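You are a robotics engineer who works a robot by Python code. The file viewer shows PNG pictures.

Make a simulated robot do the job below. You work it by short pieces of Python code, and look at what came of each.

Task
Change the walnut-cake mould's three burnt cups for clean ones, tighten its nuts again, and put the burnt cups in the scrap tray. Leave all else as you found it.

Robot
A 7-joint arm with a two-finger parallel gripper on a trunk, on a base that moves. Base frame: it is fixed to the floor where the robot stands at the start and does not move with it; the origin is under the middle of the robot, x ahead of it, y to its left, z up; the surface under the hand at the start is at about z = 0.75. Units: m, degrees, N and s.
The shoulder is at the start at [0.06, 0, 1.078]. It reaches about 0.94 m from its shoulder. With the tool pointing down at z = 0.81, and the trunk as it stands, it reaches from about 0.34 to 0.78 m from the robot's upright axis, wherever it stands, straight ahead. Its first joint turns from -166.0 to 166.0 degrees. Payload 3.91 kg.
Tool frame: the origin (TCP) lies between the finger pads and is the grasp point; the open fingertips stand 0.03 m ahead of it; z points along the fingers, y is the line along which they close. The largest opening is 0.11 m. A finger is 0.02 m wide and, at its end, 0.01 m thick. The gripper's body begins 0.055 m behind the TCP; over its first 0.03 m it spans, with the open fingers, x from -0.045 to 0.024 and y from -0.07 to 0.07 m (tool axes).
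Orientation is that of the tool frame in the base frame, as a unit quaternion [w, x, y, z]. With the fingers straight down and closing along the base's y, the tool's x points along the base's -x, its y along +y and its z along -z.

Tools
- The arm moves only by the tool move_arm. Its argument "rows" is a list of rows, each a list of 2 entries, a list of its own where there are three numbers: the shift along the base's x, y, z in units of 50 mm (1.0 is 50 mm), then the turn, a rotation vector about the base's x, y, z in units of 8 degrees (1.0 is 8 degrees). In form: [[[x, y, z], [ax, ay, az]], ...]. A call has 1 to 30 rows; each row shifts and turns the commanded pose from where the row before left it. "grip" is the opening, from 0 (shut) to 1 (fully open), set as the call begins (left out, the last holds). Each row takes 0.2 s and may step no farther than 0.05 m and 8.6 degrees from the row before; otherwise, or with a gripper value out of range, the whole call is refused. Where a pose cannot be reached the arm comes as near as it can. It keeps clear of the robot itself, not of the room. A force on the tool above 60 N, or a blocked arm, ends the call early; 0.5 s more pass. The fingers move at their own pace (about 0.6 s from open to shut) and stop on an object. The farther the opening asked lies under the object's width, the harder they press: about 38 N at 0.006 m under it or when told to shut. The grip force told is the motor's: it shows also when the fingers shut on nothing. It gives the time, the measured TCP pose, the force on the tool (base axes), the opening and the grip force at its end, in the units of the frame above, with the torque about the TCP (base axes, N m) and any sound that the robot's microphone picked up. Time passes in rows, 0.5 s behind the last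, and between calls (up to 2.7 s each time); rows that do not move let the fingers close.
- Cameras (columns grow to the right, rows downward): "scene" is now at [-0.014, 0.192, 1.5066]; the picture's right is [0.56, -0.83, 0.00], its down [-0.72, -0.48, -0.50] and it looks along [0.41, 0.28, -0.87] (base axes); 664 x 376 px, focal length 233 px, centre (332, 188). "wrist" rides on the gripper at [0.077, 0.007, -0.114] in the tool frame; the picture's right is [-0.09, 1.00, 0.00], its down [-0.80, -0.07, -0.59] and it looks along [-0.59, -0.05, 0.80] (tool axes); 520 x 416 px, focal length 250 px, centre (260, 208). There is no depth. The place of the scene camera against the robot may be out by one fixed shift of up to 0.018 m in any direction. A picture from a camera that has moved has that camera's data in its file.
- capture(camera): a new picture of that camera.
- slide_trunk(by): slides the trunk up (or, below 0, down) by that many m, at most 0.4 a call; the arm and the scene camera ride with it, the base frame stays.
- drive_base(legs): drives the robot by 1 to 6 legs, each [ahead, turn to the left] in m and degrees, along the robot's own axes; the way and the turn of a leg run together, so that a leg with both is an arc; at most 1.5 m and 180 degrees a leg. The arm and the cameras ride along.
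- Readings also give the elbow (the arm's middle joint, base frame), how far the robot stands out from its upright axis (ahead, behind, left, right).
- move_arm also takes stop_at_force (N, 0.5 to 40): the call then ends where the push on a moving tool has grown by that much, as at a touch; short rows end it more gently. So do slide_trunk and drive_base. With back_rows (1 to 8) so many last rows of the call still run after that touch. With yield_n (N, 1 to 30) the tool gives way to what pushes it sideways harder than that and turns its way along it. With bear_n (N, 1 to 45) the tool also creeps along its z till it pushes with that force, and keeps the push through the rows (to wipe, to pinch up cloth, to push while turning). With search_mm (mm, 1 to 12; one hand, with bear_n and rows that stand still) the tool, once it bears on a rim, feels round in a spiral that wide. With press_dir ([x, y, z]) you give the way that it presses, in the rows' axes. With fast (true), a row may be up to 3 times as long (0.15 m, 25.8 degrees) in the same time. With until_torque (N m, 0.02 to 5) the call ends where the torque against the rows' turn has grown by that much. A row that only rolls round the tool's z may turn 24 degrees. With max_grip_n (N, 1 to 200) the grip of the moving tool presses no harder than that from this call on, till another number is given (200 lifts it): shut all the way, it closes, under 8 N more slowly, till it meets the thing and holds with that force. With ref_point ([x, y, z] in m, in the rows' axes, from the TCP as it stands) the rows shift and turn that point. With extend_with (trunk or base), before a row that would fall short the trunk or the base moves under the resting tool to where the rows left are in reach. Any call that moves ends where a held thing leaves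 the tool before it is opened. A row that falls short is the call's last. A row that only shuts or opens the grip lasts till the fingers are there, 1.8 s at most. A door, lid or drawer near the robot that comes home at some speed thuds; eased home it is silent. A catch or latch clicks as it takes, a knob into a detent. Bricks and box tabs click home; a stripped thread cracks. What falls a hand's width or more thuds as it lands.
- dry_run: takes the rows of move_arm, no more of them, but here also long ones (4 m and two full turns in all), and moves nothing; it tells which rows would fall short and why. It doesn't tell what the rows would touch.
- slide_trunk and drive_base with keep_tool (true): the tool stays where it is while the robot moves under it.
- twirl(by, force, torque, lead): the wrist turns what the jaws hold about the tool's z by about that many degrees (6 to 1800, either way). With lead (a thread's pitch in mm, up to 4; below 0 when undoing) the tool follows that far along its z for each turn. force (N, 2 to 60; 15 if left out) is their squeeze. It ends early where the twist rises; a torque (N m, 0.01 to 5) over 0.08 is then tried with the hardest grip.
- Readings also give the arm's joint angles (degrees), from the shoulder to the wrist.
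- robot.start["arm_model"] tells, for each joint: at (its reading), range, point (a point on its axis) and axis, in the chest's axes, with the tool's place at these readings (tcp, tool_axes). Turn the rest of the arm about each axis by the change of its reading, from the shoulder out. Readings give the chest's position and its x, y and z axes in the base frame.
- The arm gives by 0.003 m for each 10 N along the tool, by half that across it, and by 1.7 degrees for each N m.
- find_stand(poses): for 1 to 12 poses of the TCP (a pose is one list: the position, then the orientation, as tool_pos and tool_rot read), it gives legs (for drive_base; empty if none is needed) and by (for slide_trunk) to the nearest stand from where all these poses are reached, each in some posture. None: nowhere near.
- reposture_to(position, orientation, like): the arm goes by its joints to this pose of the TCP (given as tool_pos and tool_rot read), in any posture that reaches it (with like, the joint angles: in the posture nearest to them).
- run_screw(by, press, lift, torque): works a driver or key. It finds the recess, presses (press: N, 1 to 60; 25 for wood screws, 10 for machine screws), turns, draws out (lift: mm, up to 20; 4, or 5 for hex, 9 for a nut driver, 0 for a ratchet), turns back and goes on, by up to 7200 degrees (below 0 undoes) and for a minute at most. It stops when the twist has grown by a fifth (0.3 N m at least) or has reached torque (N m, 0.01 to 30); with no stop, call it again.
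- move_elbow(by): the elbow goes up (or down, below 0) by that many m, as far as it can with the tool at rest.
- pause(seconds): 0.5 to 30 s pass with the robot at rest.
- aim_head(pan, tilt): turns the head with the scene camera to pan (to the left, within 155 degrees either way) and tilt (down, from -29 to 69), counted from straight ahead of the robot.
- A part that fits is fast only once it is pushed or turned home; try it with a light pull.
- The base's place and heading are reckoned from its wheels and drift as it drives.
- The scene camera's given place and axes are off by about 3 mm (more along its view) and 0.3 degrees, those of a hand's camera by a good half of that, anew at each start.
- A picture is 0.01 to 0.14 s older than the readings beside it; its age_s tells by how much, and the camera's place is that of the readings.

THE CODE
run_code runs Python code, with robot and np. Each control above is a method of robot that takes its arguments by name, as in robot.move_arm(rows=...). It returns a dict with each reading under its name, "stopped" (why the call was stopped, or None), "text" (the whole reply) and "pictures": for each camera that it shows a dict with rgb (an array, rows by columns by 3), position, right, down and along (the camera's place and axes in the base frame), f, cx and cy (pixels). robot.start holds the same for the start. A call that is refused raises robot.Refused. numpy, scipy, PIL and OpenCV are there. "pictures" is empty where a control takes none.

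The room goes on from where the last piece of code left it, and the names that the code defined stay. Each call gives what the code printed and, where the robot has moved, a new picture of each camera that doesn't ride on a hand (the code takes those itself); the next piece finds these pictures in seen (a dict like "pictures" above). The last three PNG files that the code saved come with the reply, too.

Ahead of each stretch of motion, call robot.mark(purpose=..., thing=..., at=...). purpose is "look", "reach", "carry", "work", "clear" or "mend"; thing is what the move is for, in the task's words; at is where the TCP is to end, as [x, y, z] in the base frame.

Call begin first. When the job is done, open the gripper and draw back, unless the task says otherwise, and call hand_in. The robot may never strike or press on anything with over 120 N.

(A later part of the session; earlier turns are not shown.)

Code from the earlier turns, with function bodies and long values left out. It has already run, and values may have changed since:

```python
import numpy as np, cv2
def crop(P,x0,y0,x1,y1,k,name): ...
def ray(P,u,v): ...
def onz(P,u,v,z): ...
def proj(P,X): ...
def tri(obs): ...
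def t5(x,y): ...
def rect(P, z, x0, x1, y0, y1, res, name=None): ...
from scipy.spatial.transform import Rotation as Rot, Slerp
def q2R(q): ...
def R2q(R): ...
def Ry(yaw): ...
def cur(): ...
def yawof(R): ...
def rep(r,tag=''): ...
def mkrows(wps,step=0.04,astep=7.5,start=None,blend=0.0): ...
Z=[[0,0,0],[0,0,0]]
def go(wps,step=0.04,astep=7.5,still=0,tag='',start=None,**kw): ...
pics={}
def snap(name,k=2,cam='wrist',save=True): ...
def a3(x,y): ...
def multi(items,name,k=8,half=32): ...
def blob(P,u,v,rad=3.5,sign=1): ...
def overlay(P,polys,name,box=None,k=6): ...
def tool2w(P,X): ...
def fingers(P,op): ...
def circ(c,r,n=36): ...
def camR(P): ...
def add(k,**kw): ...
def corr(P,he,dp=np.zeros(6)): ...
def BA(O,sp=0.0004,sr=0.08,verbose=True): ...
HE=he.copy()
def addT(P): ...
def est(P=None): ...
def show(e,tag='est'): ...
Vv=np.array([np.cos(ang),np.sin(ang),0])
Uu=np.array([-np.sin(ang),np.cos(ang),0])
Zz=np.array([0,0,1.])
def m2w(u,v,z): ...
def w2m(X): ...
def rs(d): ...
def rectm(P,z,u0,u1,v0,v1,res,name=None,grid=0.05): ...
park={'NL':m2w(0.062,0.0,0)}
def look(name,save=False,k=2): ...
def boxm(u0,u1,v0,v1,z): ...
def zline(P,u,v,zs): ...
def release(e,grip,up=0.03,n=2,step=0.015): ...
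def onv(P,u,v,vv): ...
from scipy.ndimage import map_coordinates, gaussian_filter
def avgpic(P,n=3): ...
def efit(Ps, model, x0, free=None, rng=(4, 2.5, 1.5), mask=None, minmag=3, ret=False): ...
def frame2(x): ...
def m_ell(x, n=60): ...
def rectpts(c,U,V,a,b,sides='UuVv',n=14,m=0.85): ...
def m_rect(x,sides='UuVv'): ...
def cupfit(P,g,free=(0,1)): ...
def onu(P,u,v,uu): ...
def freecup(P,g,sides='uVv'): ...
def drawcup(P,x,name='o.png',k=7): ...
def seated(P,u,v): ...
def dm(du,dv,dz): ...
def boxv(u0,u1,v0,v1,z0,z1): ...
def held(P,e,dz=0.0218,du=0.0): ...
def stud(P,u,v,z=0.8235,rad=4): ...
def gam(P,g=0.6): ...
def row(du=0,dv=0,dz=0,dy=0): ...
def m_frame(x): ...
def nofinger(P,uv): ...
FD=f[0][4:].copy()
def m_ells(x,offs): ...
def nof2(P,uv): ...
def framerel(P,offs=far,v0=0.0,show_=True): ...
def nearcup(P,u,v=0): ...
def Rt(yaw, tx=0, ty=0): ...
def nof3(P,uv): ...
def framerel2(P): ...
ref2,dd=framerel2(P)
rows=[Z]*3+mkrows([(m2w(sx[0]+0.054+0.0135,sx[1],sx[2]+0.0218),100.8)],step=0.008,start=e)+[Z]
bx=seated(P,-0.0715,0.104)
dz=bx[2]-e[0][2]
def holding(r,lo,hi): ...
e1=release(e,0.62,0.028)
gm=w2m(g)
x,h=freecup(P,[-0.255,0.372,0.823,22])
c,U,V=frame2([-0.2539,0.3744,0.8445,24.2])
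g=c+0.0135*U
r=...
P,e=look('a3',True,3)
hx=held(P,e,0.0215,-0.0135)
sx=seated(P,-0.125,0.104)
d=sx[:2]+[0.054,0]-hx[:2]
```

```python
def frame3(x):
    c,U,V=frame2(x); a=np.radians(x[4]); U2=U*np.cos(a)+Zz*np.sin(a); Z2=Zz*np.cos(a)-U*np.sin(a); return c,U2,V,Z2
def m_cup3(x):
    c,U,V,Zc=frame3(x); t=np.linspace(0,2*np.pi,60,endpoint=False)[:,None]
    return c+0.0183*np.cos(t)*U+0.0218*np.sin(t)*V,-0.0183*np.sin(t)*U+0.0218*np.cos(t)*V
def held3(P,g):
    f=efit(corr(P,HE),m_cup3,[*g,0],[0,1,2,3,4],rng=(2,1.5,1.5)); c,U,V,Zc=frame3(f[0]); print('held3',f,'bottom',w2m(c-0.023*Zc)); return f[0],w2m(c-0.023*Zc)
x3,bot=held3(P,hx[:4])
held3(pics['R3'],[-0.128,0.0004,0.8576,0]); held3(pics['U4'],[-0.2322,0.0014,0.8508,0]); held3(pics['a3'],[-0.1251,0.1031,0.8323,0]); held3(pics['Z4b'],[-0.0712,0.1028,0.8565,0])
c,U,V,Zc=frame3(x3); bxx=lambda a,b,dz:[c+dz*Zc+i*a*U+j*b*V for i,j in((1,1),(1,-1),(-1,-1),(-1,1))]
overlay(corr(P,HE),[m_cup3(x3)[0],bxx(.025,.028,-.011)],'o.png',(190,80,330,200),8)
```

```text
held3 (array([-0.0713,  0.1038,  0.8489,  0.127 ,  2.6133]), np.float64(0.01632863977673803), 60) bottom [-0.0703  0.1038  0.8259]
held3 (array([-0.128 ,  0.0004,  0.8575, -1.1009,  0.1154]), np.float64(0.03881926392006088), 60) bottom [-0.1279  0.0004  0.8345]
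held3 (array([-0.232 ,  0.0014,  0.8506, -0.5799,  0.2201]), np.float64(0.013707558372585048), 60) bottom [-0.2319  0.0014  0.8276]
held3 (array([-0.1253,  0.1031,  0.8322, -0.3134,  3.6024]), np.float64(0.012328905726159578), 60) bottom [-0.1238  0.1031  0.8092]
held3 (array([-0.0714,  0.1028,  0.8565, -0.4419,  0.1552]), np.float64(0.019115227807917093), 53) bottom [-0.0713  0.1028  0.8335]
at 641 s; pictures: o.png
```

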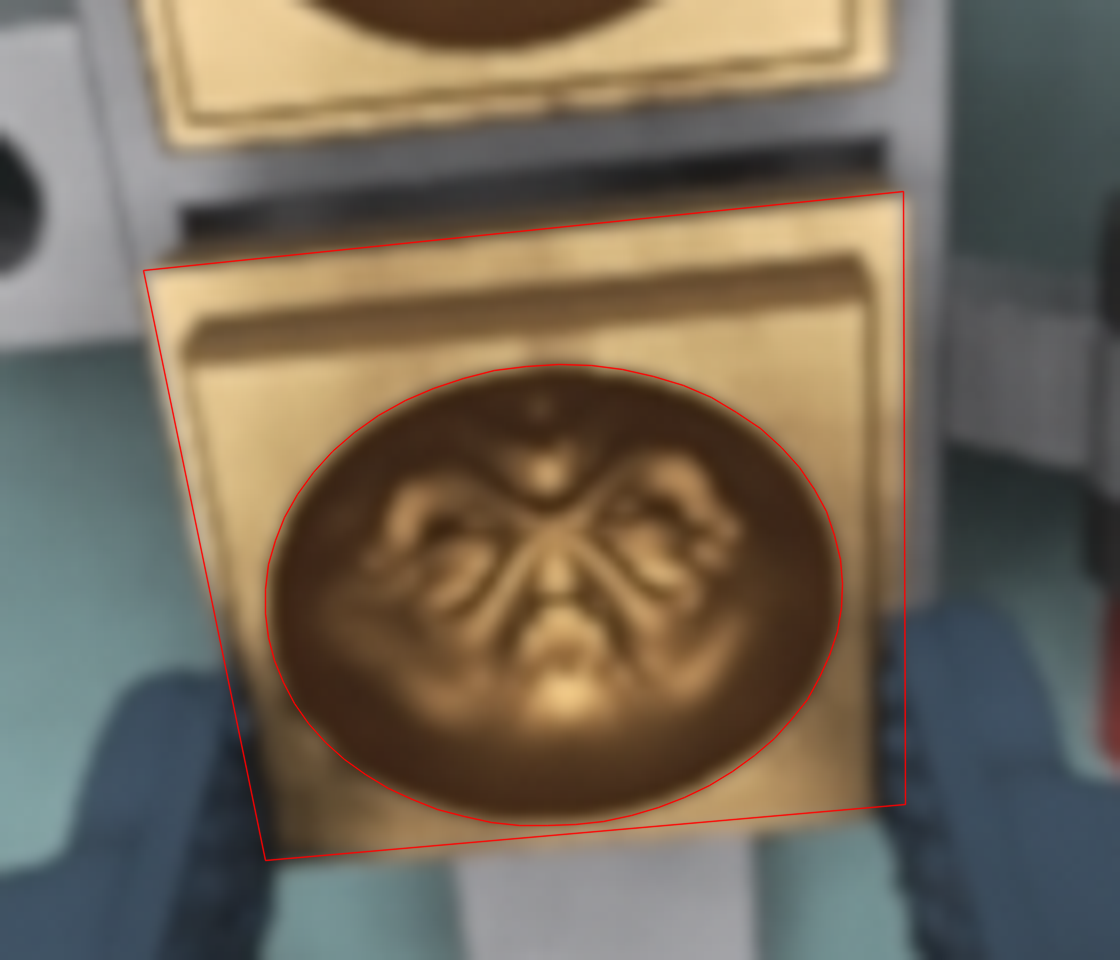

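```python
def levelmove(e,x3,tgt,dz,dyaw):
    c=m2w(*x3[:3]); Rr=Rot.from_euler('z',dyaw,degrees=True)*Rot.from_rotvec(-x3[4]*Vv,degrees=True)
    return c+Rr.apply(e[0]-c)+dm(tgt[0]-x3[0],tgt[1]-x3[1],dz),Rr*e[1]
p_,R_=levelmove(e,x3,sx[:2]+[0.054,0],-0.0025,0.25)
r=go([(p_,R_,0.003)],start=e,still=2)
P,e=look('a4',True,2); avgpic(P); print(w2m(e[0]))
hx=held(P,e,0.025,-0.015); x3,bot=held3(P,hx[:4]); sx=seated(P,-0.125,0.104); d=sx[:2]+[0.054,0]-bot[:2]; print('off',d)
```

```text
t=641.7 pos [0.4124 0.3497 0.8728] yaw 101.1 z [ 0.0113 -0.0429 -0.999 ] F [-0.6, -0.4, -1.0] M [-0.01, 0.02, -0.01] open 0.0494 gf 37.2 stop None
    mean force : [-0.28, 0.13, -0.81]
    joints allow a turn about the tool's z of : [280.0, -170.0]
a4 [0.4116 0.3505 0.8737] yaw 101.09 [ 0.0097 -0.041  -0.9991]
[-0.0546  0.1037  0.8737]
held (array([-0.0703,  0.1042,  0.8488,  0.2907,  0.0183,  0.0218]), np.float64(0.018451835321436263), 60) in hand [-0.0157  0.0004 -0.0249]
held3 (array([-0.0703,  0.1042,  0.8487,  0.6444,  0.3142]), np.float64(0.010270219103651907), 60) bottom [-0.0702  0.1042  0.8257]
seated (array([-0.1243,  0.1035,  0.8335,  0.    ,  0.0183,  0.0218]), np.float64(0.011478021978783857), 60) (array([-0.1243,  0.1035,  0.8235,  0.0162,  0.025 ,  0.0277]), np.float64(0.017515736880494955), 27)
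off [-0.0002 -0.0007]
at 642 s; pictures: scene, a4.png
```

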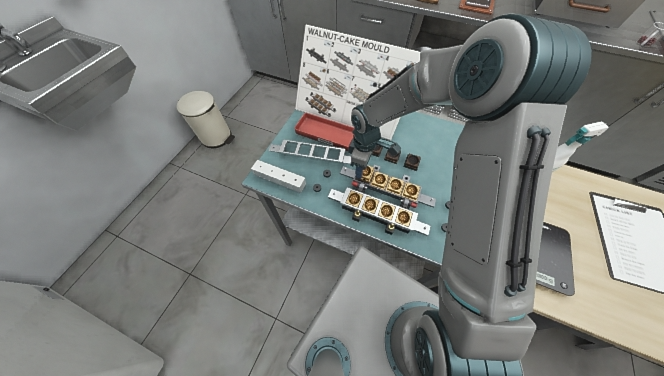

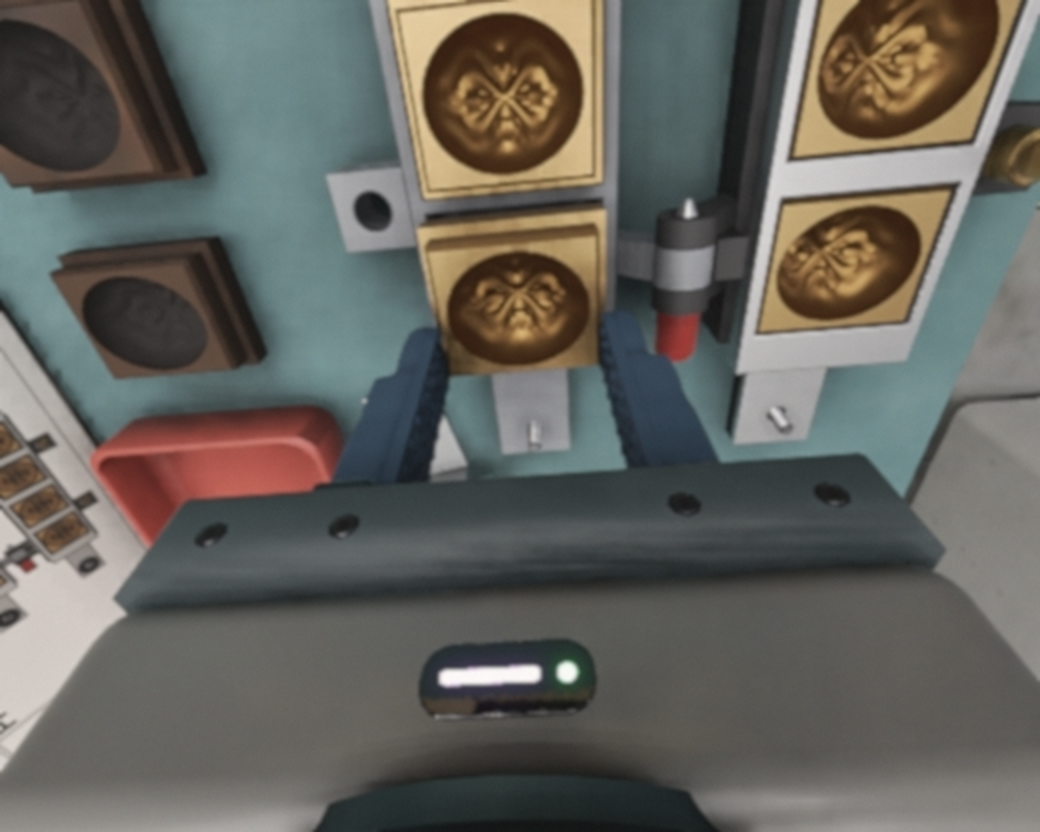

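```python
Rn=Rot.from_euler('z',-0.25,degrees=True)*e[1]
r=go([(e[0]+dm(d[0],d[1],-0.0015),Rn,0.003),(e[0]+dm(d[0],d[1],-0.020),None,0.0025)],start=e,stop_at_force=3.5)
P,e=look('a5',True,3); avgpic(P); print(w2m(e[0]))
hx=held(P,e,0.025,-0.015); x3,bot=held3(P,hx[:4]); sx=seated(P,-0.125,0.104); d=sx[:3]+[0.054,0,0]-x3[:3]; print('off',d)
```

```text
t=643.9 pos [0.4126 0.3492 0.8582] yaw 100.6 z [ 0.0083 -0.0433 -0.999 ] F [0.1, -0.5, 1.0] M [-0.1, 0.03, 0.02] open 0.0494 gf 37.8 stop stopped in row 9: the force on the tool changed by as much as was asked; the commanded pose now lies on the row's line, as far along as the tool got
    joints allow a turn about the tool's z of : [280.0, -170.0]
    stopped in row 9 : the force on the tool changed by as much as was asked; the commanded pose now lies on the row's line, as far along as the tool got
a5 [0.4119 0.3493 0.8578] yaw 100.64 [ 0.0088 -0.0429 -0.999 ]
[-0.0558  0.1038  0.8578]
held (array([-0.0715,  0.1041,  0.8328, -0.1626,  0.0183,  0.0218]), np.float64(0.008970254992271925), 60) in hand [-0.0157  0.0003 -0.025 ]
held3 (array([-0.0715,  0.1041,  0.8328, -0.1073,  0.2869]), np.float64(0.016674881871396964), 60) bottom [-0.0714  0.1041  0.8098]
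seated (array([-0.1253,  0.1036,  0.8325,  0.    ,  0.0183,  0.0218]), np.float64(0.01544680178361012), 60) (array([-0.1253,  0.1035,  0.8225,  0.022 ,  0.025 ,  0.0277]), np.float64(0.010780205279620623), 26)
off [ 0.0002 -0.0005 -0.0002]
at 644 s; pictures: scene, a5.png
```

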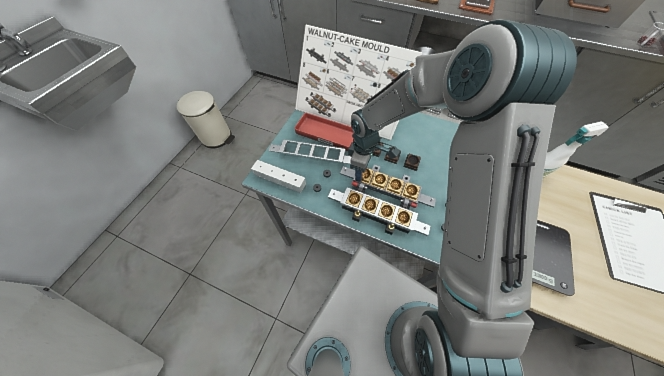

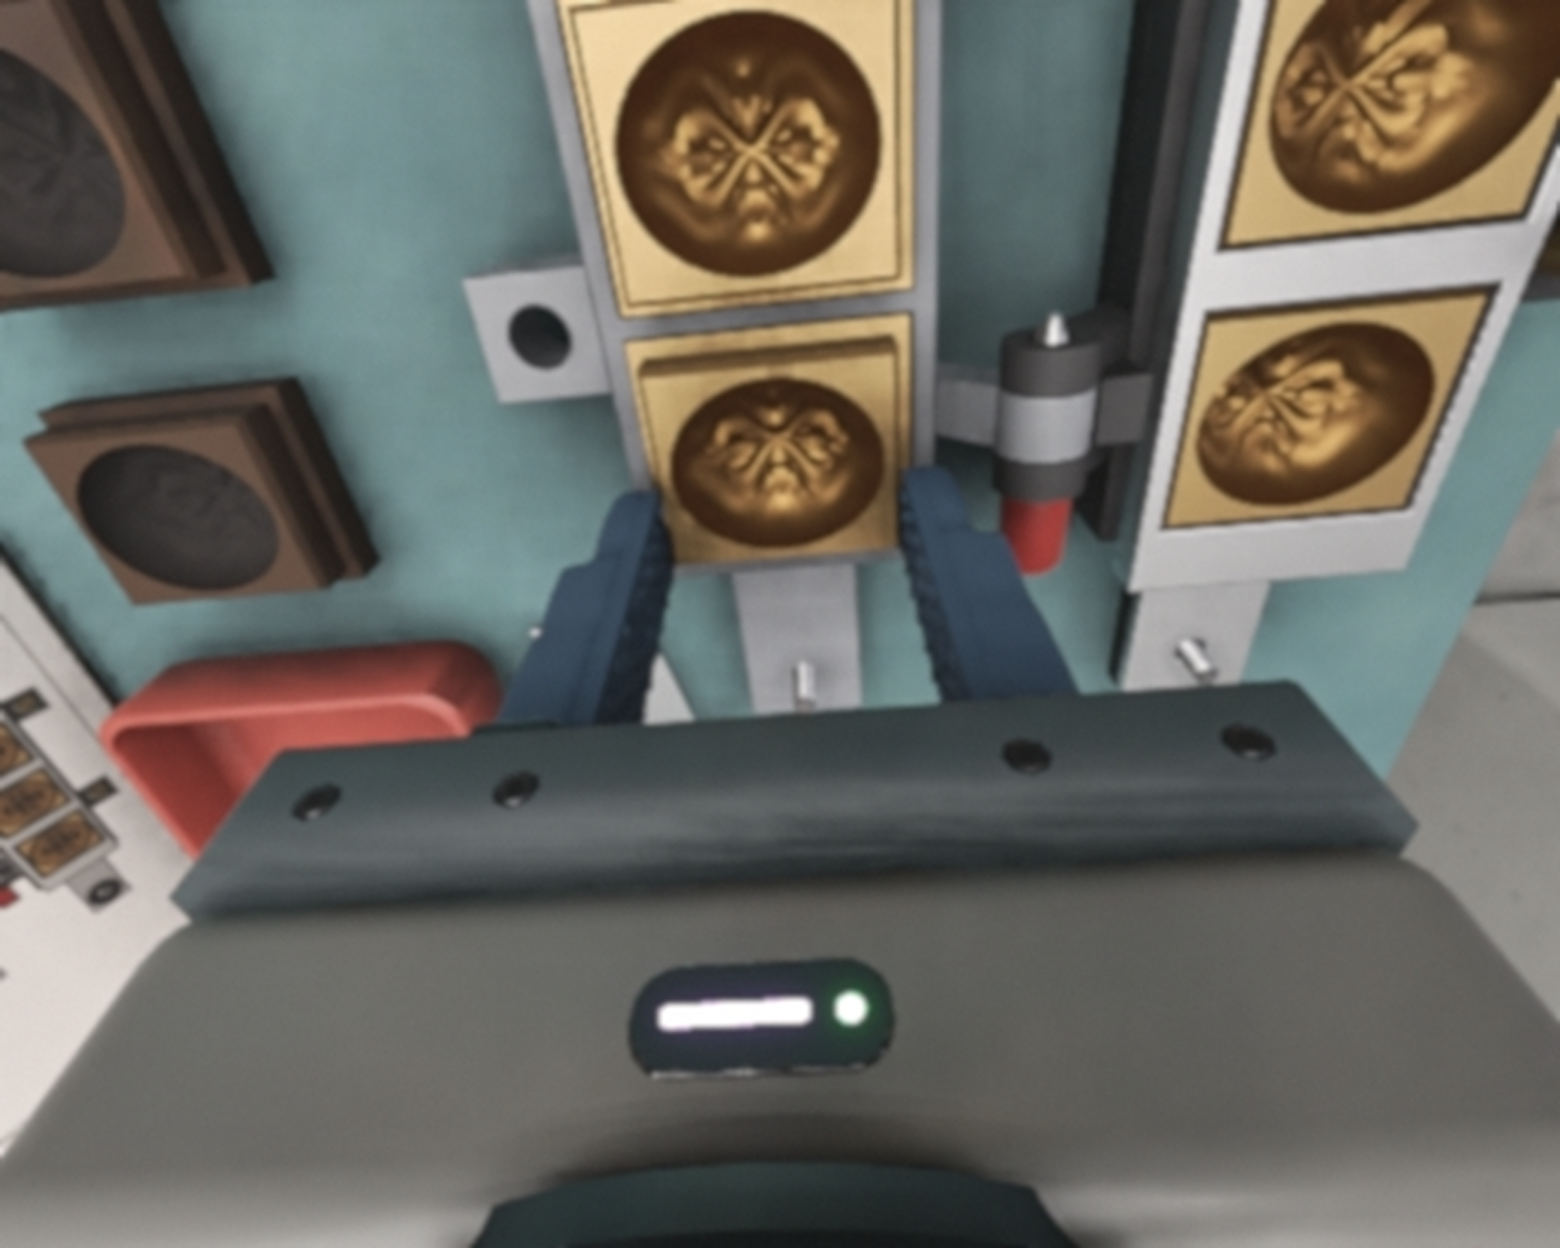

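```python
robot.mark(purpose='clear',thing='third clean cup',at=(e[0]+[0,0,0.028]).tolist())
e1=release(e,0.54,0.026,step=0.013)
fe=park['frameF']; fm=w2m(fe[0])
robot.mark(purpose='reach',thing='far retaining frame of the mould',at=fe[0].tolist())
r=go([(m2w(-0.03,0.107,0.895),102.5),(m2w(fm[0]-0.02,fm[1]-0.002,0.89),111.5),(m2w(fm[0],fm[1],0.872),112.8,0.014)],start=e1,still=2,grip=0.68)
P,e=look('b1'); avgpic(P); print(w2m(e[0]))
f=efit(corr(P,HE),m_frame,[fm[0],fm[1],0.8235,12,*FD],[0,1,2,3],rng=(4,2,1.5)); print(f); x=f[0]
assert f[1]<0.2
r=go([(m2w(x[0]-0.0006,x[1],x[2]+0.0222),100.8+x[3])],step=0.009,start=e,stop_at_force=8,still=1)
P,e=look('b2')
f=efit(corr(P,HE),m_frame,x,[0,1,2,3],rng=(3,2,1.5),mask=nofinger); dd=f[0][:3]-w2m(e[0]); print(f,dd)
if not(-0.0232<dd[2]<-0.0200):
    r=go([(e[0]+[0,0,dd[2]+0.0218],None)],start=e,still=1)
r=rep(robot.move_arm(rows=[Z]*3,grip=0.0,max_grip_n=40))
P,e=look('b3'); 
f=efit(corr(P,HE),m_frame,x,[0,1,2,3],rng=(3,2,1.5),mask=nofinger); dd=f[0][:3]-w2m(e[0]); print(f,dd)
assert holding(r,0.056,0.061)
tilt0=e[1].as_matrix()[:,2]
robot.mark(purpose='carry',thing='far retaining frame of the mould',at=m2w(-0.152,0.104,0.854).tolist())
r=go([(e[0]+[0,0,0.008],None,0.008)],start=e)
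assert holding(r,0.056,0.061)
e1=(e[0]+[0,0,0.008],e[1])
r=go([(e[0]+[0,0,0.048],None,0.02),(m2w(0.125,0.126,0.91),Rt(112,*tilt0[:2]),0.025),(m2w(-0.13,0.106,0.91),Rt(101.6,*tilt0[:2]),0.035),(m2w(-0.1525,0.104,0.898),Rt(100.7,*tilt0[:2]),0.02),(m2w(-0.1525,0.104,0.878),None,0.011)],start=e1,still=2)
P,e=look('b4',True,2); avgpic(P); rel,_=framerel2(P); print(ref2,ref2-rel)
```

```text
release t=645.3 pos [0.4125 0.3494 0.8812] yaw 100.7 z [ 0.0124 -0.0414 -0.9991] F [1.0, 1.1, 0.2] M [0.01, 0.01, -0.02] open 0.0593 gf 0.0 stop None
    joints allow a turn about the tool's z of : [280.0, -170.0]
 t=647.3 pos [0.3981 0.5484 0.8708] yaw 112.8 z [ 0.0028 -0.0067 -1.    ] F [-0.1, 0.2, -0.2] M [0.01, 0.01, -0.01] open 0.0744 gf 0.1 stop None
    mean force : [0.02, 0.23, 0.29]
    joints allow a turn about the tool's z of : [250.0, -150.0]
b1 [0.398  0.5478 0.8703] yaw 112.95 [ 0.0033 -0.0065 -1.    ]
[0.1417 0.1274 0.8703]
(array([ 0.1422,  0.128 ,  0.8229, 12.2344,  0.0295,  0.026 ,  0.0046,  0.054 ]), np.float64(0.12846948727674748), 188)
 t=648.7 pos [0.4009 0.5502 0.8461] yaw 113.0 z [-0.0006  0.0028 -1.    ] F [0.8, -0.4, -0.1] M [0.0, 0.02, 0.03] open 0.0744 gf 0.0 stop None
    joints allow a turn about the tool's z of : [250.0, -150.0]
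b2 [0.4014 0.5489 0.8465] yaw 112.90 [-0.0008  0.0021 -1.    ]
(array([ 0.1419,  0.1291,  0.8237, 12.2064,  0.0295,  0.026 ,  0.0046,  0.054 ]), np.float64(0.12265329106535973), 143) [-0.0003 -0.0018 -0.0228]
 t=649.7 pos [0.4011 0.5503 0.8461] yaw 113.0 z [-0.0017  0.0011 -1.    ] F [-0.1, 0.0, 0.7] M [0.02, -0.01, 0.01] open 0.0586 gf 37.9 stop None
    mean force : [-0.3, 0.01, 0.49]
    joints allow a turn about the tool's z of : [250.0, -150.0]
b3 [0.4018 0.5491 0.8459] yaw 113.01 [-0.0029  0.0002 -1.    ]
(array([ 0.1417,  0.1281,  0.823 , 12.3479,  0.0295,  0.026 ,  0.0046,  0.054 ]), np.float64(0.1728979823793867), 125) [-0.0007 -0.0033 -0.0229]
 t=650.6 pos [0.4003 0.5486 0.8544] yaw 112.8 z [-0.0028 -0.0006 -1.    ] F [0.1, -0.6, -2.2] M [-0.01, -0.01, -0.01] open 0.0587 gf 38.3 stop None
    joints allow a turn about the tool's z of : [250.0, -150.0]
 t=654.0 pos [0.4252 0.2531 0.8804] yaw 100.7 z [ 0.0007  0.0072 -1.    ] F [-0.1, -0.4, -2.0] M [0.01, 0.04, 0.01] open 0.0587 gf 38.6 stop None
    mean force : [-0.38, -0.41, -2.56]
    joints allow a turn about the tool's z of : [290.0, -160.0]
b4 [0.4263 0.2531 0.8803] yaw 100.71 [-0.0013  0.0058 -1.    ]
mould (array([-0.1514,  0.1036,  0.8335,  0.1363]), np.float64(0.12816914645702931), 107) frame [-0.1529  0.1002  0.8575  0.0654] inhand [ 0.0001  0.0003 -0.0227] rel [-0.0016 -0.0033  0.024  -0.0709]
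[-0.0003  0.0003 -0.0012 -0.1611] [ 0.0013  0.0036 -0.0253 -0.0902]
at 654 s; pictures: scene, b4.png
```

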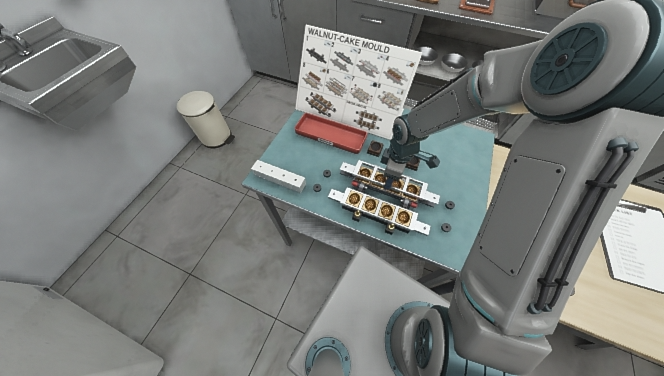

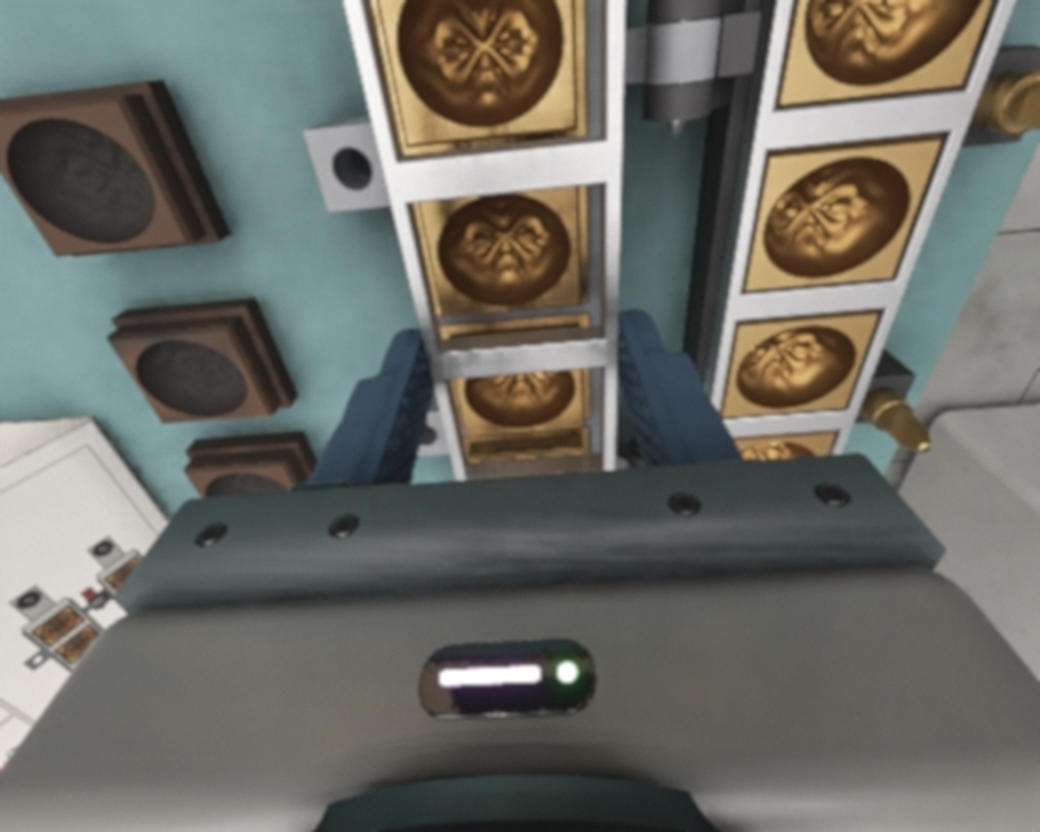

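```python
ref2=np.array([-0.0003,0.0001,-0.0012,-0.16])
d=ref2-rel
r=go([(e[0]+dm(d[0],d[1],-0.0045),Rt(yawof(e[1])+d[3],-0.002,0.002),0.004)],start=e,still=2)
P,e=look('b5'); avgpic(P); d=ref2-framerel2(P)[0]; print(d)
if np.abs(d[:2]).max()<0.0013 and abs(d[3])<0.3:
    Rn=Rot.from_euler('z',d[3],degrees=True)*e[1]
    r=go([(e[0]+dm(d[0],d[1],-0.0012),Rn,0.003),(e[0]+dm(d[0],d[1],d[2]-0.004),None,0.0025)],start=e,stop_at_force=5)
    P,e=look('b6',True,3); avgpic(P); d=ref2-framerel2(P)[0]; print(d)
```

```text
t=654.9 pos [0.4292 0.2539 0.8761] yaw 100.9 z [ 0.0007  0.0072 -1.    ] F [-0.3, -0.4, -1.9] M [0.01, 0.0, -0.03] open 0.0587 gf 38.0 stop None
    mean force : [0.08, 0.04, -1.79]
    joints allow a turn about the tool's z of : [290.0, -160.0]
b5 [0.4294 0.2556 0.8738] yaw 100.83 [ 0.0002  0.0061 -1.    ]
mould (array([-0.151 ,  0.1035,  0.8313,  0.1951]), np.float64(0.12339714722851453), 108) frame [-0.151   0.1037  0.851   0.1685] inhand [ 0.0001  0.0004 -0.0228] rel [-0.      0.0002  0.0197 -0.0266]
[-0.0003 -0.0001 -0.0209 -0.1334]
 t=657.6 pos [0.4306 0.2562 0.8548] yaw 100.4 z [ 0.0031 -0.0026 -1.    ] F [-0.6, -0.4, -1.3] M [0.05, 0.06, 0.08] open 0.0587 gf 38.2 stop stopped in row 11: the force on the tool changed by as much as was asked; the commanded pose now lies on the row's line, as far along as the tool got
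    joints allow a turn about the tool's z of : [290.0, -160.0]
    stopped in row 11 : the force on the tool changed by as much as was asked; the commanded pose now lies on the row's line, as far along as the tool got
b6 [0.4298 0.2559 0.8543] yaw 100.49 [ 0.0026 -0.0001 -1.    ]
mould (array([-0.1515,  0.1038,  0.8328,  0.3129]), np.float64(0.13399006690016768), 110) frame [-0.1509  0.1042  0.8316 -0.1361] inhand [-0.      0.0004 -0.0227] rel [ 0.0006  0.0005 -0.0012 -0.449 ]
[-0.0009 -0.0004 -0.      0.289 ]
at 658 s; pictures: scene, b6.png
```

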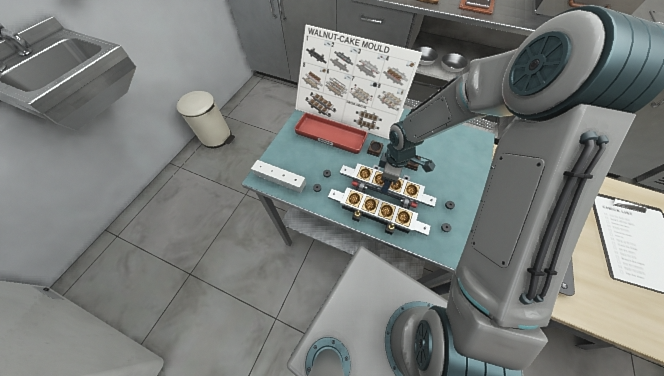

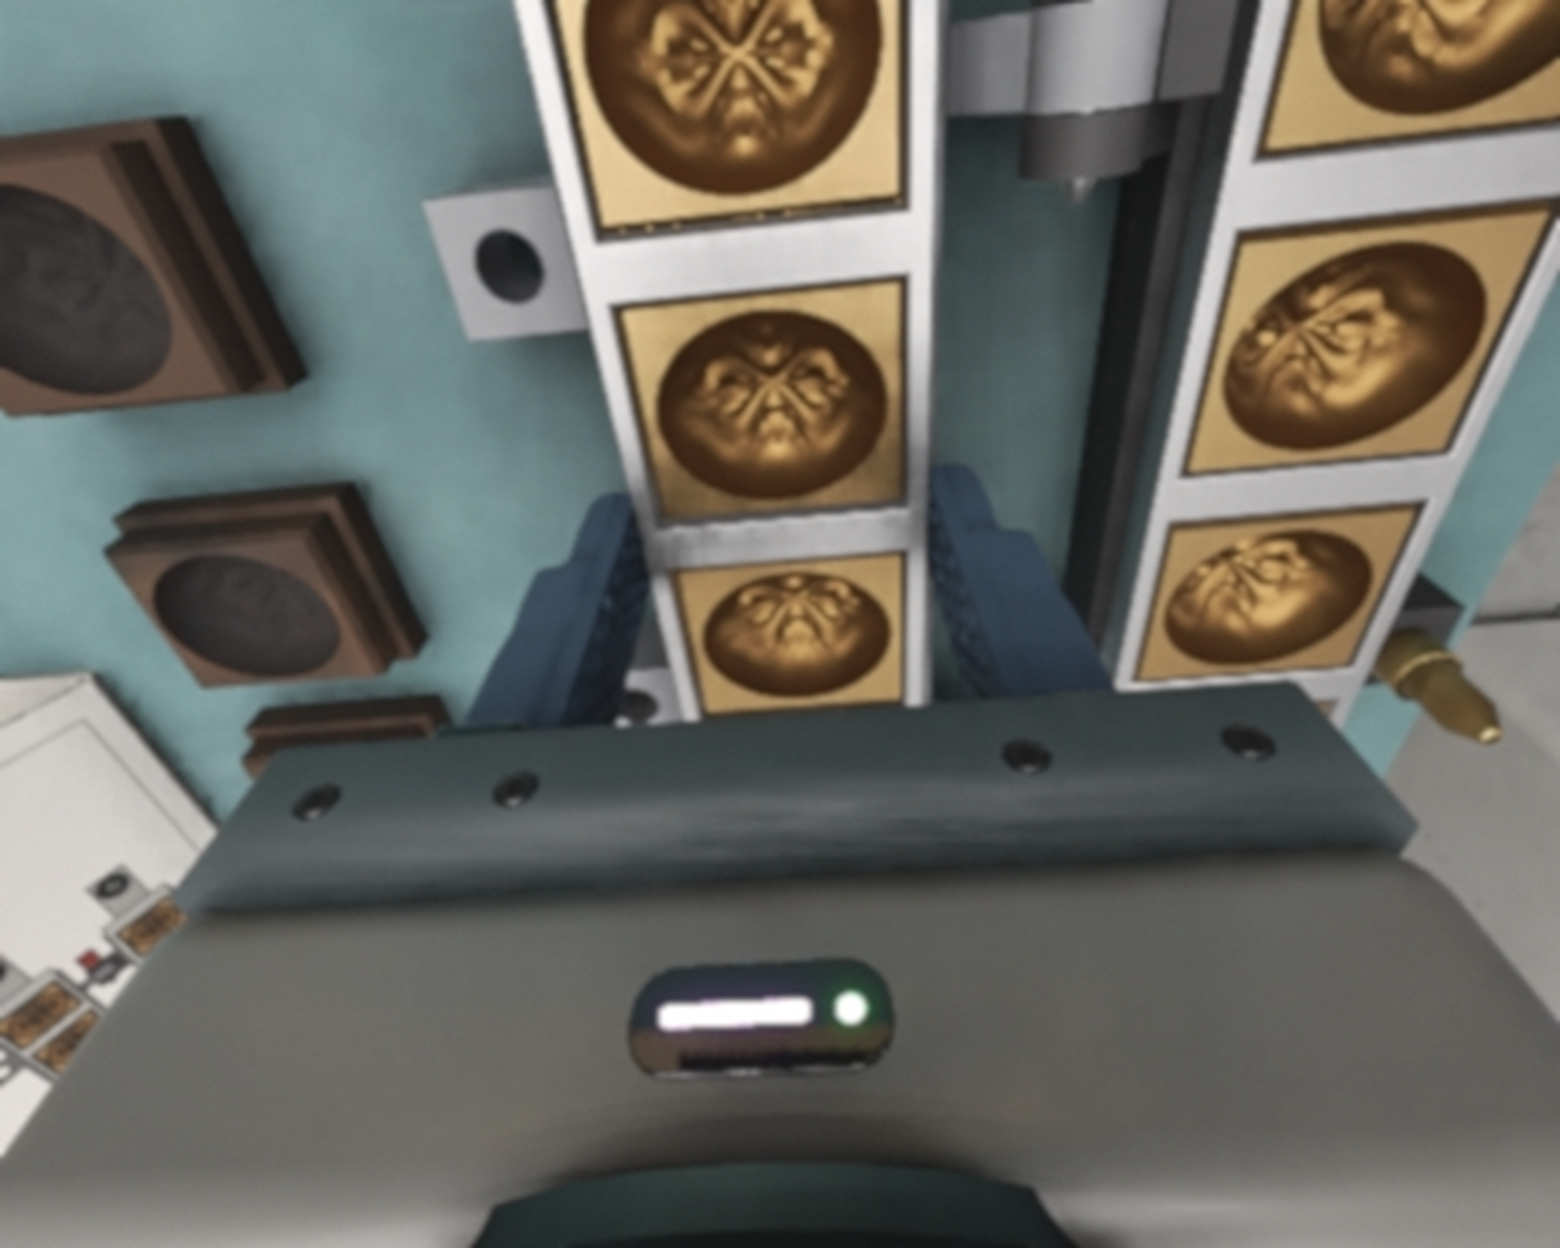

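```python
robot.mark(purpose='clear',thing='far retaining frame of the mould',at=(e[0]+[0,0,0.03]).tolist())
e1=release(e,0.64,0.03,step=0.015)
pm=w2m(park['FL'])
robot.mark(purpose='reach',thing='far left nut',at=park['FL'].tolist())
r=go([(m2w(-0.125,0.10,0.897),103,0.03),(m2w(pm[0]-0.025,pm[1]+0.005,0.89),117),(m2w(pm[0],pm[1],0.862),120,0.02)],start=e1,still=2,grip=0.37)
P,e=look('c1',True,2); avgpic(P); print(w2m(e[0]))
def m_circ(x,n=40):
    c=m2w(*x[:3]); t=np.linspace(0,2*np.pi,n,endpoint=False)[:,None]
    return c+x[3]*(np.cos(t)*Uu+np.sin(t)*Vv),-np.sin(t)*Uu+np.cos(t)*Vv
def hole(P,u,v,z):
    Pc=corr(P,HE); uv=proj(Pc,m2w(u,v,z)); g=gaussian_filter(P['rgb'].astype(float).mean(2),2.0)-gaussian_filter(P['rgb'].astype(float).mean(2),0)*0
    x0,y0=int(uv[0]),int(uv[1]); w=7; sub=g[y0-w:y0+w+1,x0-w:x0+w+1]; j,i=np.unravel_index(sub.argmin(),sub.shape)
    m=w2m(onz(Pc,x0-w+i+.5,y0-w+j+.5,z))
    f=efit(Pc,m_circ,[m[0],m[1],z,0.0037],[0,1,3],rng=(2.5,1.5,1.5),minmag=0.3); return f
f=hole(P,pm[0],pm[1],0.8125); print(f)
u0,v0=proj(corr(P,HE),m2w(*f[0][:3])).astype(int)
overlay(corr(gam(P),HE),[m_circ(f[0])[0],m_circ([*f[0][:3],0.013])[0],m_circ([*f[0][:2],0.799,0.013])[0]],'o.png',(int(u0-40),int(v0-40),int(u0+40),int(v0+40)),10)
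```

```text
release t=659.1 pos [0.4307 0.2556 0.8862] yaw 100.4 z [ 0.0031 -0.0026 -1.    ] F [-0.3, 0.1, -0.4] M [-0.02, 0.03, 0.0] open 0.0712 gf 0.1 stop None
    joints allow a turn about the tool's z of : [290.0, -160.0]
 t=661.0 pos [0.3557 0.4509 0.865 ] yaw 120.0 z [-0.0065 -0.0032 -1.    ] F [0.4, 0.2, 0.0] M [-0.04, 0.02, 0.0] open 0.0406 gf 0.0 stop None
    mean force : [0.34, 0.43, -0.14]
    joints allow a turn about the tool's z of : [280.0, -150.0]
c1 [0.3549 0.4511 0.8647] yaw 120.07 [-0.0055 -0.0016 -1.    ]
[0.0549 0.0669 0.8647]
(array([0.0543, 0.0662, 0.8125, 0.0037]), np.float64(0.24126992353750304), 40)
at 661 s; pictures: scene, c1.png, o.png
```

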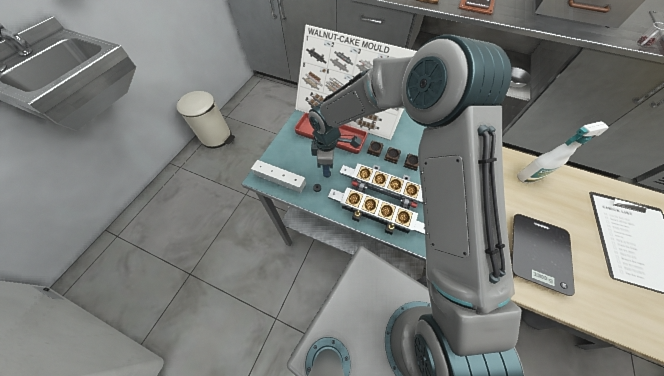

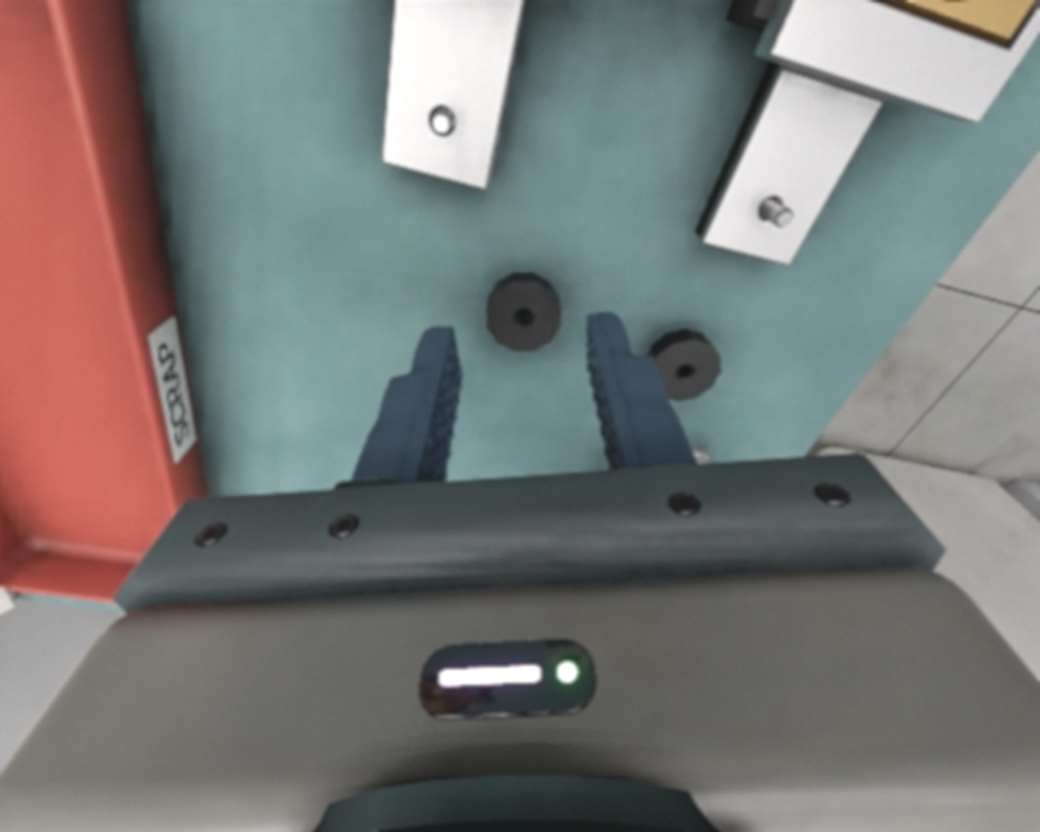

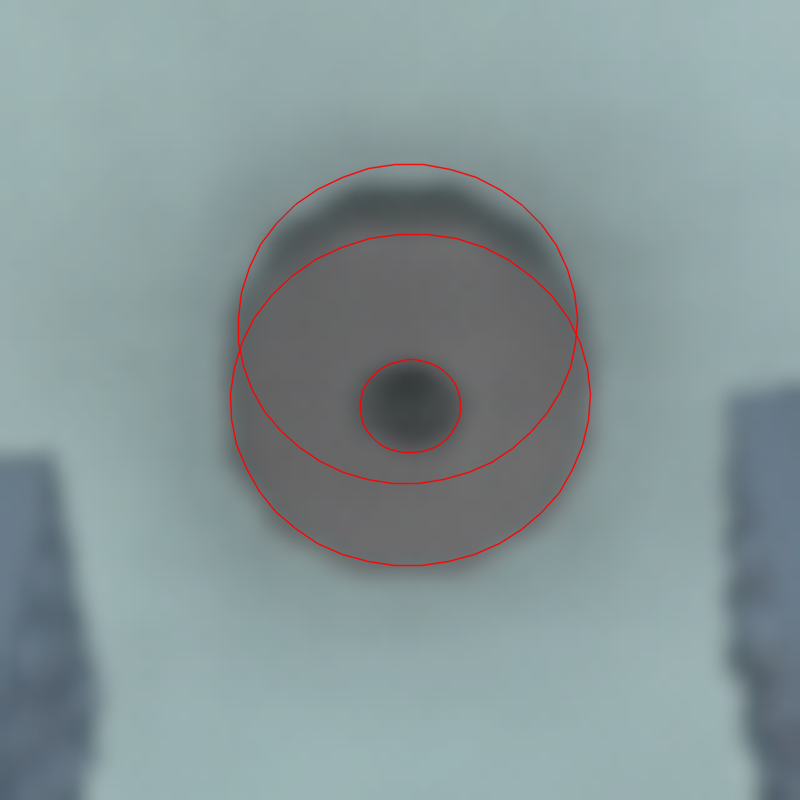

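```python
def picknut(P,e,f,yaw):
    r=go([(m2w(f[0][0],f[0][1],0.8335),yaw)],step=0.011,start=e,stop_at_force=6,still=1)
    assert not r['stopped']
    r=rep(robot.move_arm(rows=[Z]*3,grip=0.0,max_grip_n=20))
    P,e=look('pick'); avgpic(P); m=w2m(e[0]); h=hole(P,m[0],m[1],0.8125); inh=e[1].inv().apply(m2w(*h[0][:3])-e[0]); print('nut',h,'in tool',inh)
    assert holding(r,0.024,0.029)
    return P,e,inh
P,e,inh=picknut(P,e,f,120)
robot.mark(purpose='carry',thing='far left nut',at=m2w(0,0.104,0.848).tolist())
r=go([(e[0]+[0,0,0.02],None,0.02),(m2w(0.045,0.078,0.865),117,0.02),(m2w(0.022,0.102,0.865),112,0.018)],start=e,still=2)
P,e=look('c2',True,2); avgpic(P); print(w2m(e[0]))
def zoomat(P,u,v,z,polys,name='o.png',w=30,k=14):
    Pc=corr(P,HE); u0,v0=proj(Pc,m2w(u,v,z)).astype(int); overlay(Pc,polys,name,(int(u0-w),int(v0-w),int(u0+w),int(v0+w)),k)
cx=efit(corr(P,HE),m_ell,[-0.071,0.104,0.832,0,0.0183,0.0218],[0,1,2],rng=(4,2,1.5)); print(cx)
zoomat(P,0,0.104,0.82,[m_circ([0,0.104,0.8235,0.0025])[0],m_circ([0,0.104,0.8105,0.004])[0]])
```

```text
t=662.7 pos [0.3527 0.4509 0.8321] yaw 120.0 z [ 0.001   0.0017 -1.    ] F [-0.6, -1.1, 0.0] M [-0.01, 0.0, 0.0] open 0.0406 gf 0.0 stop None
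    joints allow a turn about the tool's z of : [280.0, -160.0]
 t=664.5 pos [0.3543 0.4494 0.8318] yaw 120.0 z [ 0. -0. -1.] F [0.1, 0.1, 0.3] M [0.0, -0.01, 0.02] open 0.0271 gf 18.0 stop None
    mean force : [0.31, -0.09, 0.31]
    joints allow a turn about the tool's z of : [280.0, -160.0]
pick [0.3544 0.4496 0.8312] yaw 119.89 [ 0.0033  0.0016 -1.    ]
nut (array([0.0537, 0.0658, 0.8125, 0.0035]), np.float64(0.37069714298729295), 40) in tool [-0.0003  0.0003  0.0187]
 t=666.4 pos [0.3952 0.4261 0.865 ] yaw 112.2 z [ 0.0028  0.0005 -1.    ] F [-0.4, 1.0, -0.6] M [-0.02, 0.01, -0.02] open 0.0271 gf 17.4 stop None
    mean force : [0.2, -0.2, -0.66]
    joints allow a turn about the tool's z of : [280.0, -160.0]
c2 [0.395  0.4265 0.8645] yaw 112.24 [ 0.0021  0.0014 -1.    ]
[0.0231 0.1016 0.8645]
(array([-0.0706,  0.104 ,  0.8327,  0.    ,  0.0183,  0.0218]), np.float64(0.02190708541110148), 23)
at 666 s; pictures: scene, c2.png, o.png
```

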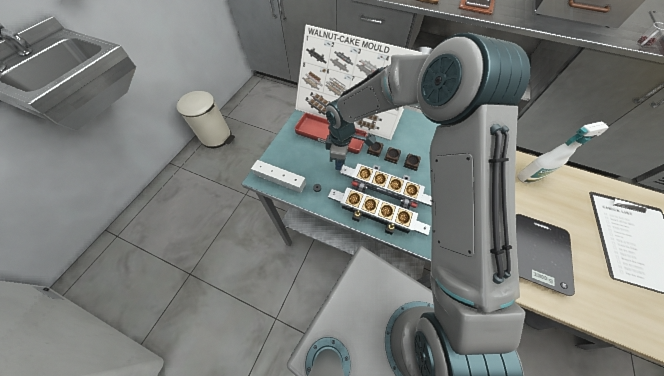

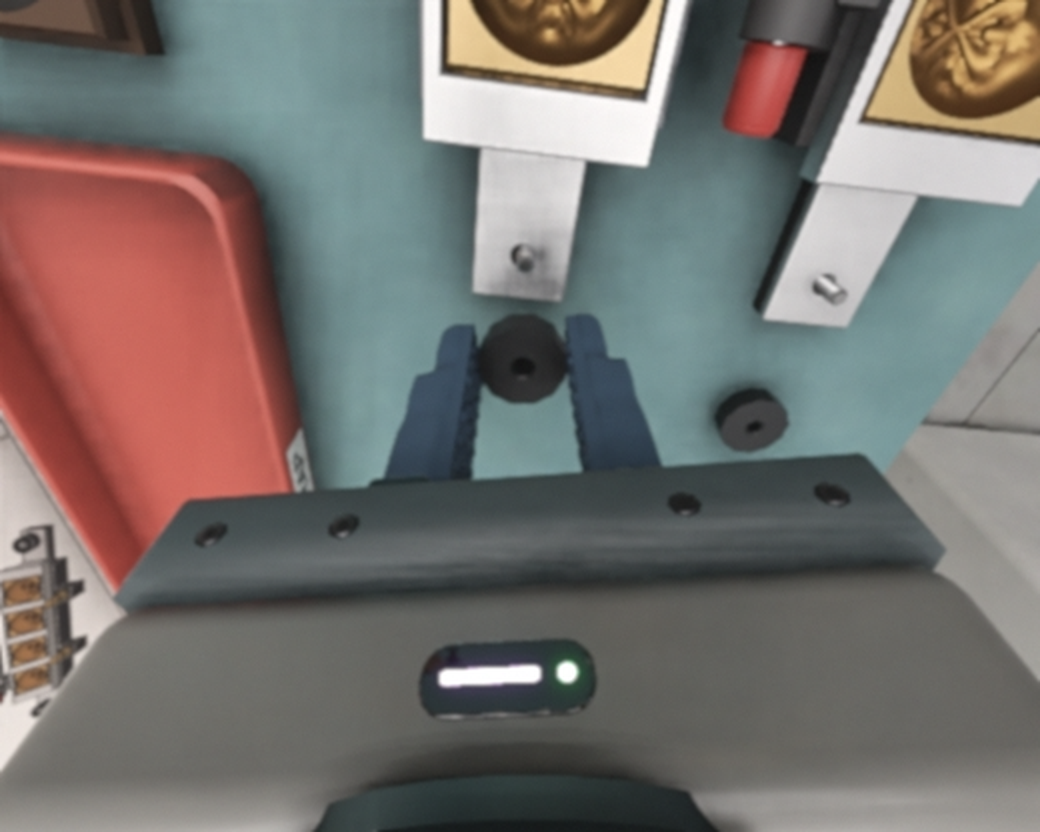

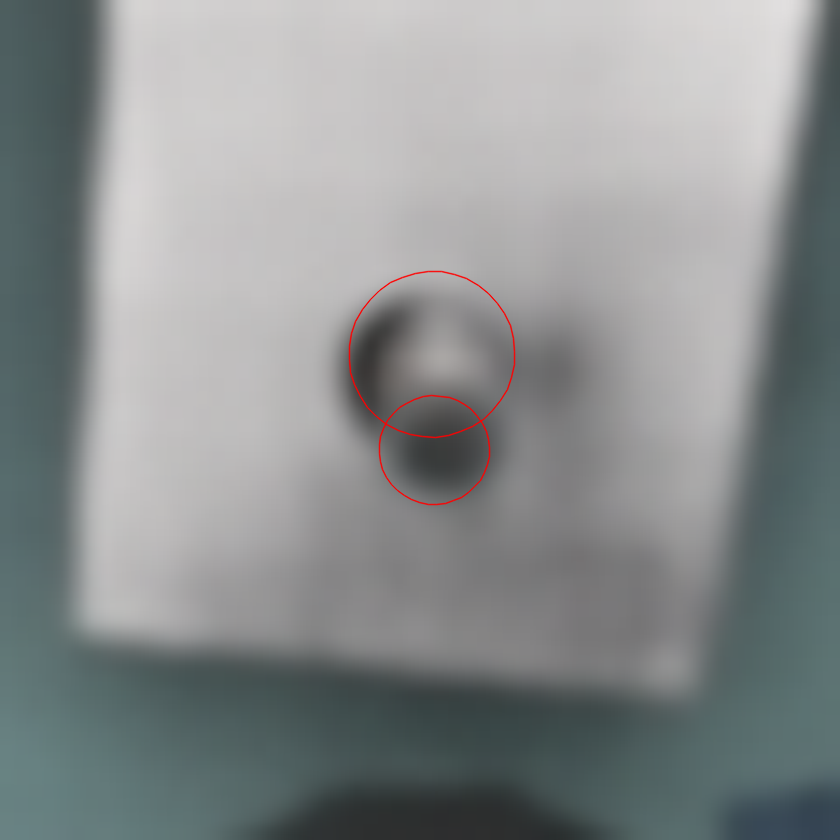

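```python
def nutoff(P,e,inh,cupu,cupv,rel):
    cx=efit(corr(P,HE),m_ell,[cupu,cupv,0.832,0,0.0183,0.0218],[0,1,2],rng=(4,2,1.5))
    n=w2m(e[0]+e[1].apply(inh+[0,0,0.0135])); h=hole(P,*w2m(e[0]+e[1].apply(inh)))
    s=cx[0][:3]+[*rel,-0.009]; print('cup',cx,'nut bottom',n,'hole',h[0][:2],'off',s-n); return s-n
n=w2m(e[0]+e[1].apply(inh+[0,0,0.0135]))
r=go([(e[0]+dm(0.0001-n[0],0.1038-n[1],0.8275-n[2]),110,0.012)],start=e,still=2)
P,e=look('c3'); avgpic(P); d=nutoff(P,e,inh,-0.071,0.104,(0.0707,-0.0002))
if np.abs(d[:2]).max()<0.002:
    r=go([(e[0]+dm(d[0],d[1],-0.001),None,0.003),(e[0]+dm(d[0],d[1],d[2]-0.012),None,0.002)],start=e,stop_at_force=3)
    P,e=look('c4',True,3); avgpic(P); d=nutoff(P,e,inh,-0.071,0.104,(0.0707,-0.0002))
```

```text
t=667.4 pos [0.4022 0.4019 0.8611] yaw 109.8 z [-0.0016  0.0012 -1.    ] F [-0.2, -0.1, 0.0] M [0.01, 0.0, 0.0] open 0.0271 gf 17.9 stop None
    mean force : [0.05, -0.56, -0.32]
    joints allow a turn about the tool's z of : [280.0, -160.0]
c3 [0.4029 0.4019 0.8591] yaw 109.82 [-0.0017 -0.0025 -1.    ]
cup (array([-0.0709,  0.1052,  0.8323,  0.    ,  0.0183,  0.0218]), np.float64(0.014119265533048129), 56) nut bottom [-0.0022  0.1044  0.8269] hole [-0.0022  0.1049] off [ 0.002   0.0006 -0.0035]
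 t=669.0 pos [0.401  0.4043 0.8532] yaw 109.8 z [ 0. -0. -1.] F [0.8, -0.3, -1.4] M [-0.02, 0.03, -0.01] open 0.0271 gf 17.7 stop stopped in row 6: the force on the tool changed by as much as was asked; the commanded pose now lies on the row's line, as far along as the tool got
    joints allow a turn about the tool's z of : [280.0, -160.0]
    stopped in row 6 : the force on the tool changed by as much as was asked; the commanded pose now lies on the row's line, as far along as the tool got
c4 [0.4012 0.4049 0.8539] yaw 109.77 [-0.0018 -0.0025 -1.    ]
cup (array([-0.0699,  0.1044,  0.8333,  0.    ,  0.0183,  0.0218]), np.float64(0.10672187559015385), 49) nut bottom [0.0011 0.1032 0.8217] hole [0.001  0.1037] off [-0.0003  0.0009  0.0026]
at 669 s; pictures: scene, c4.png
```

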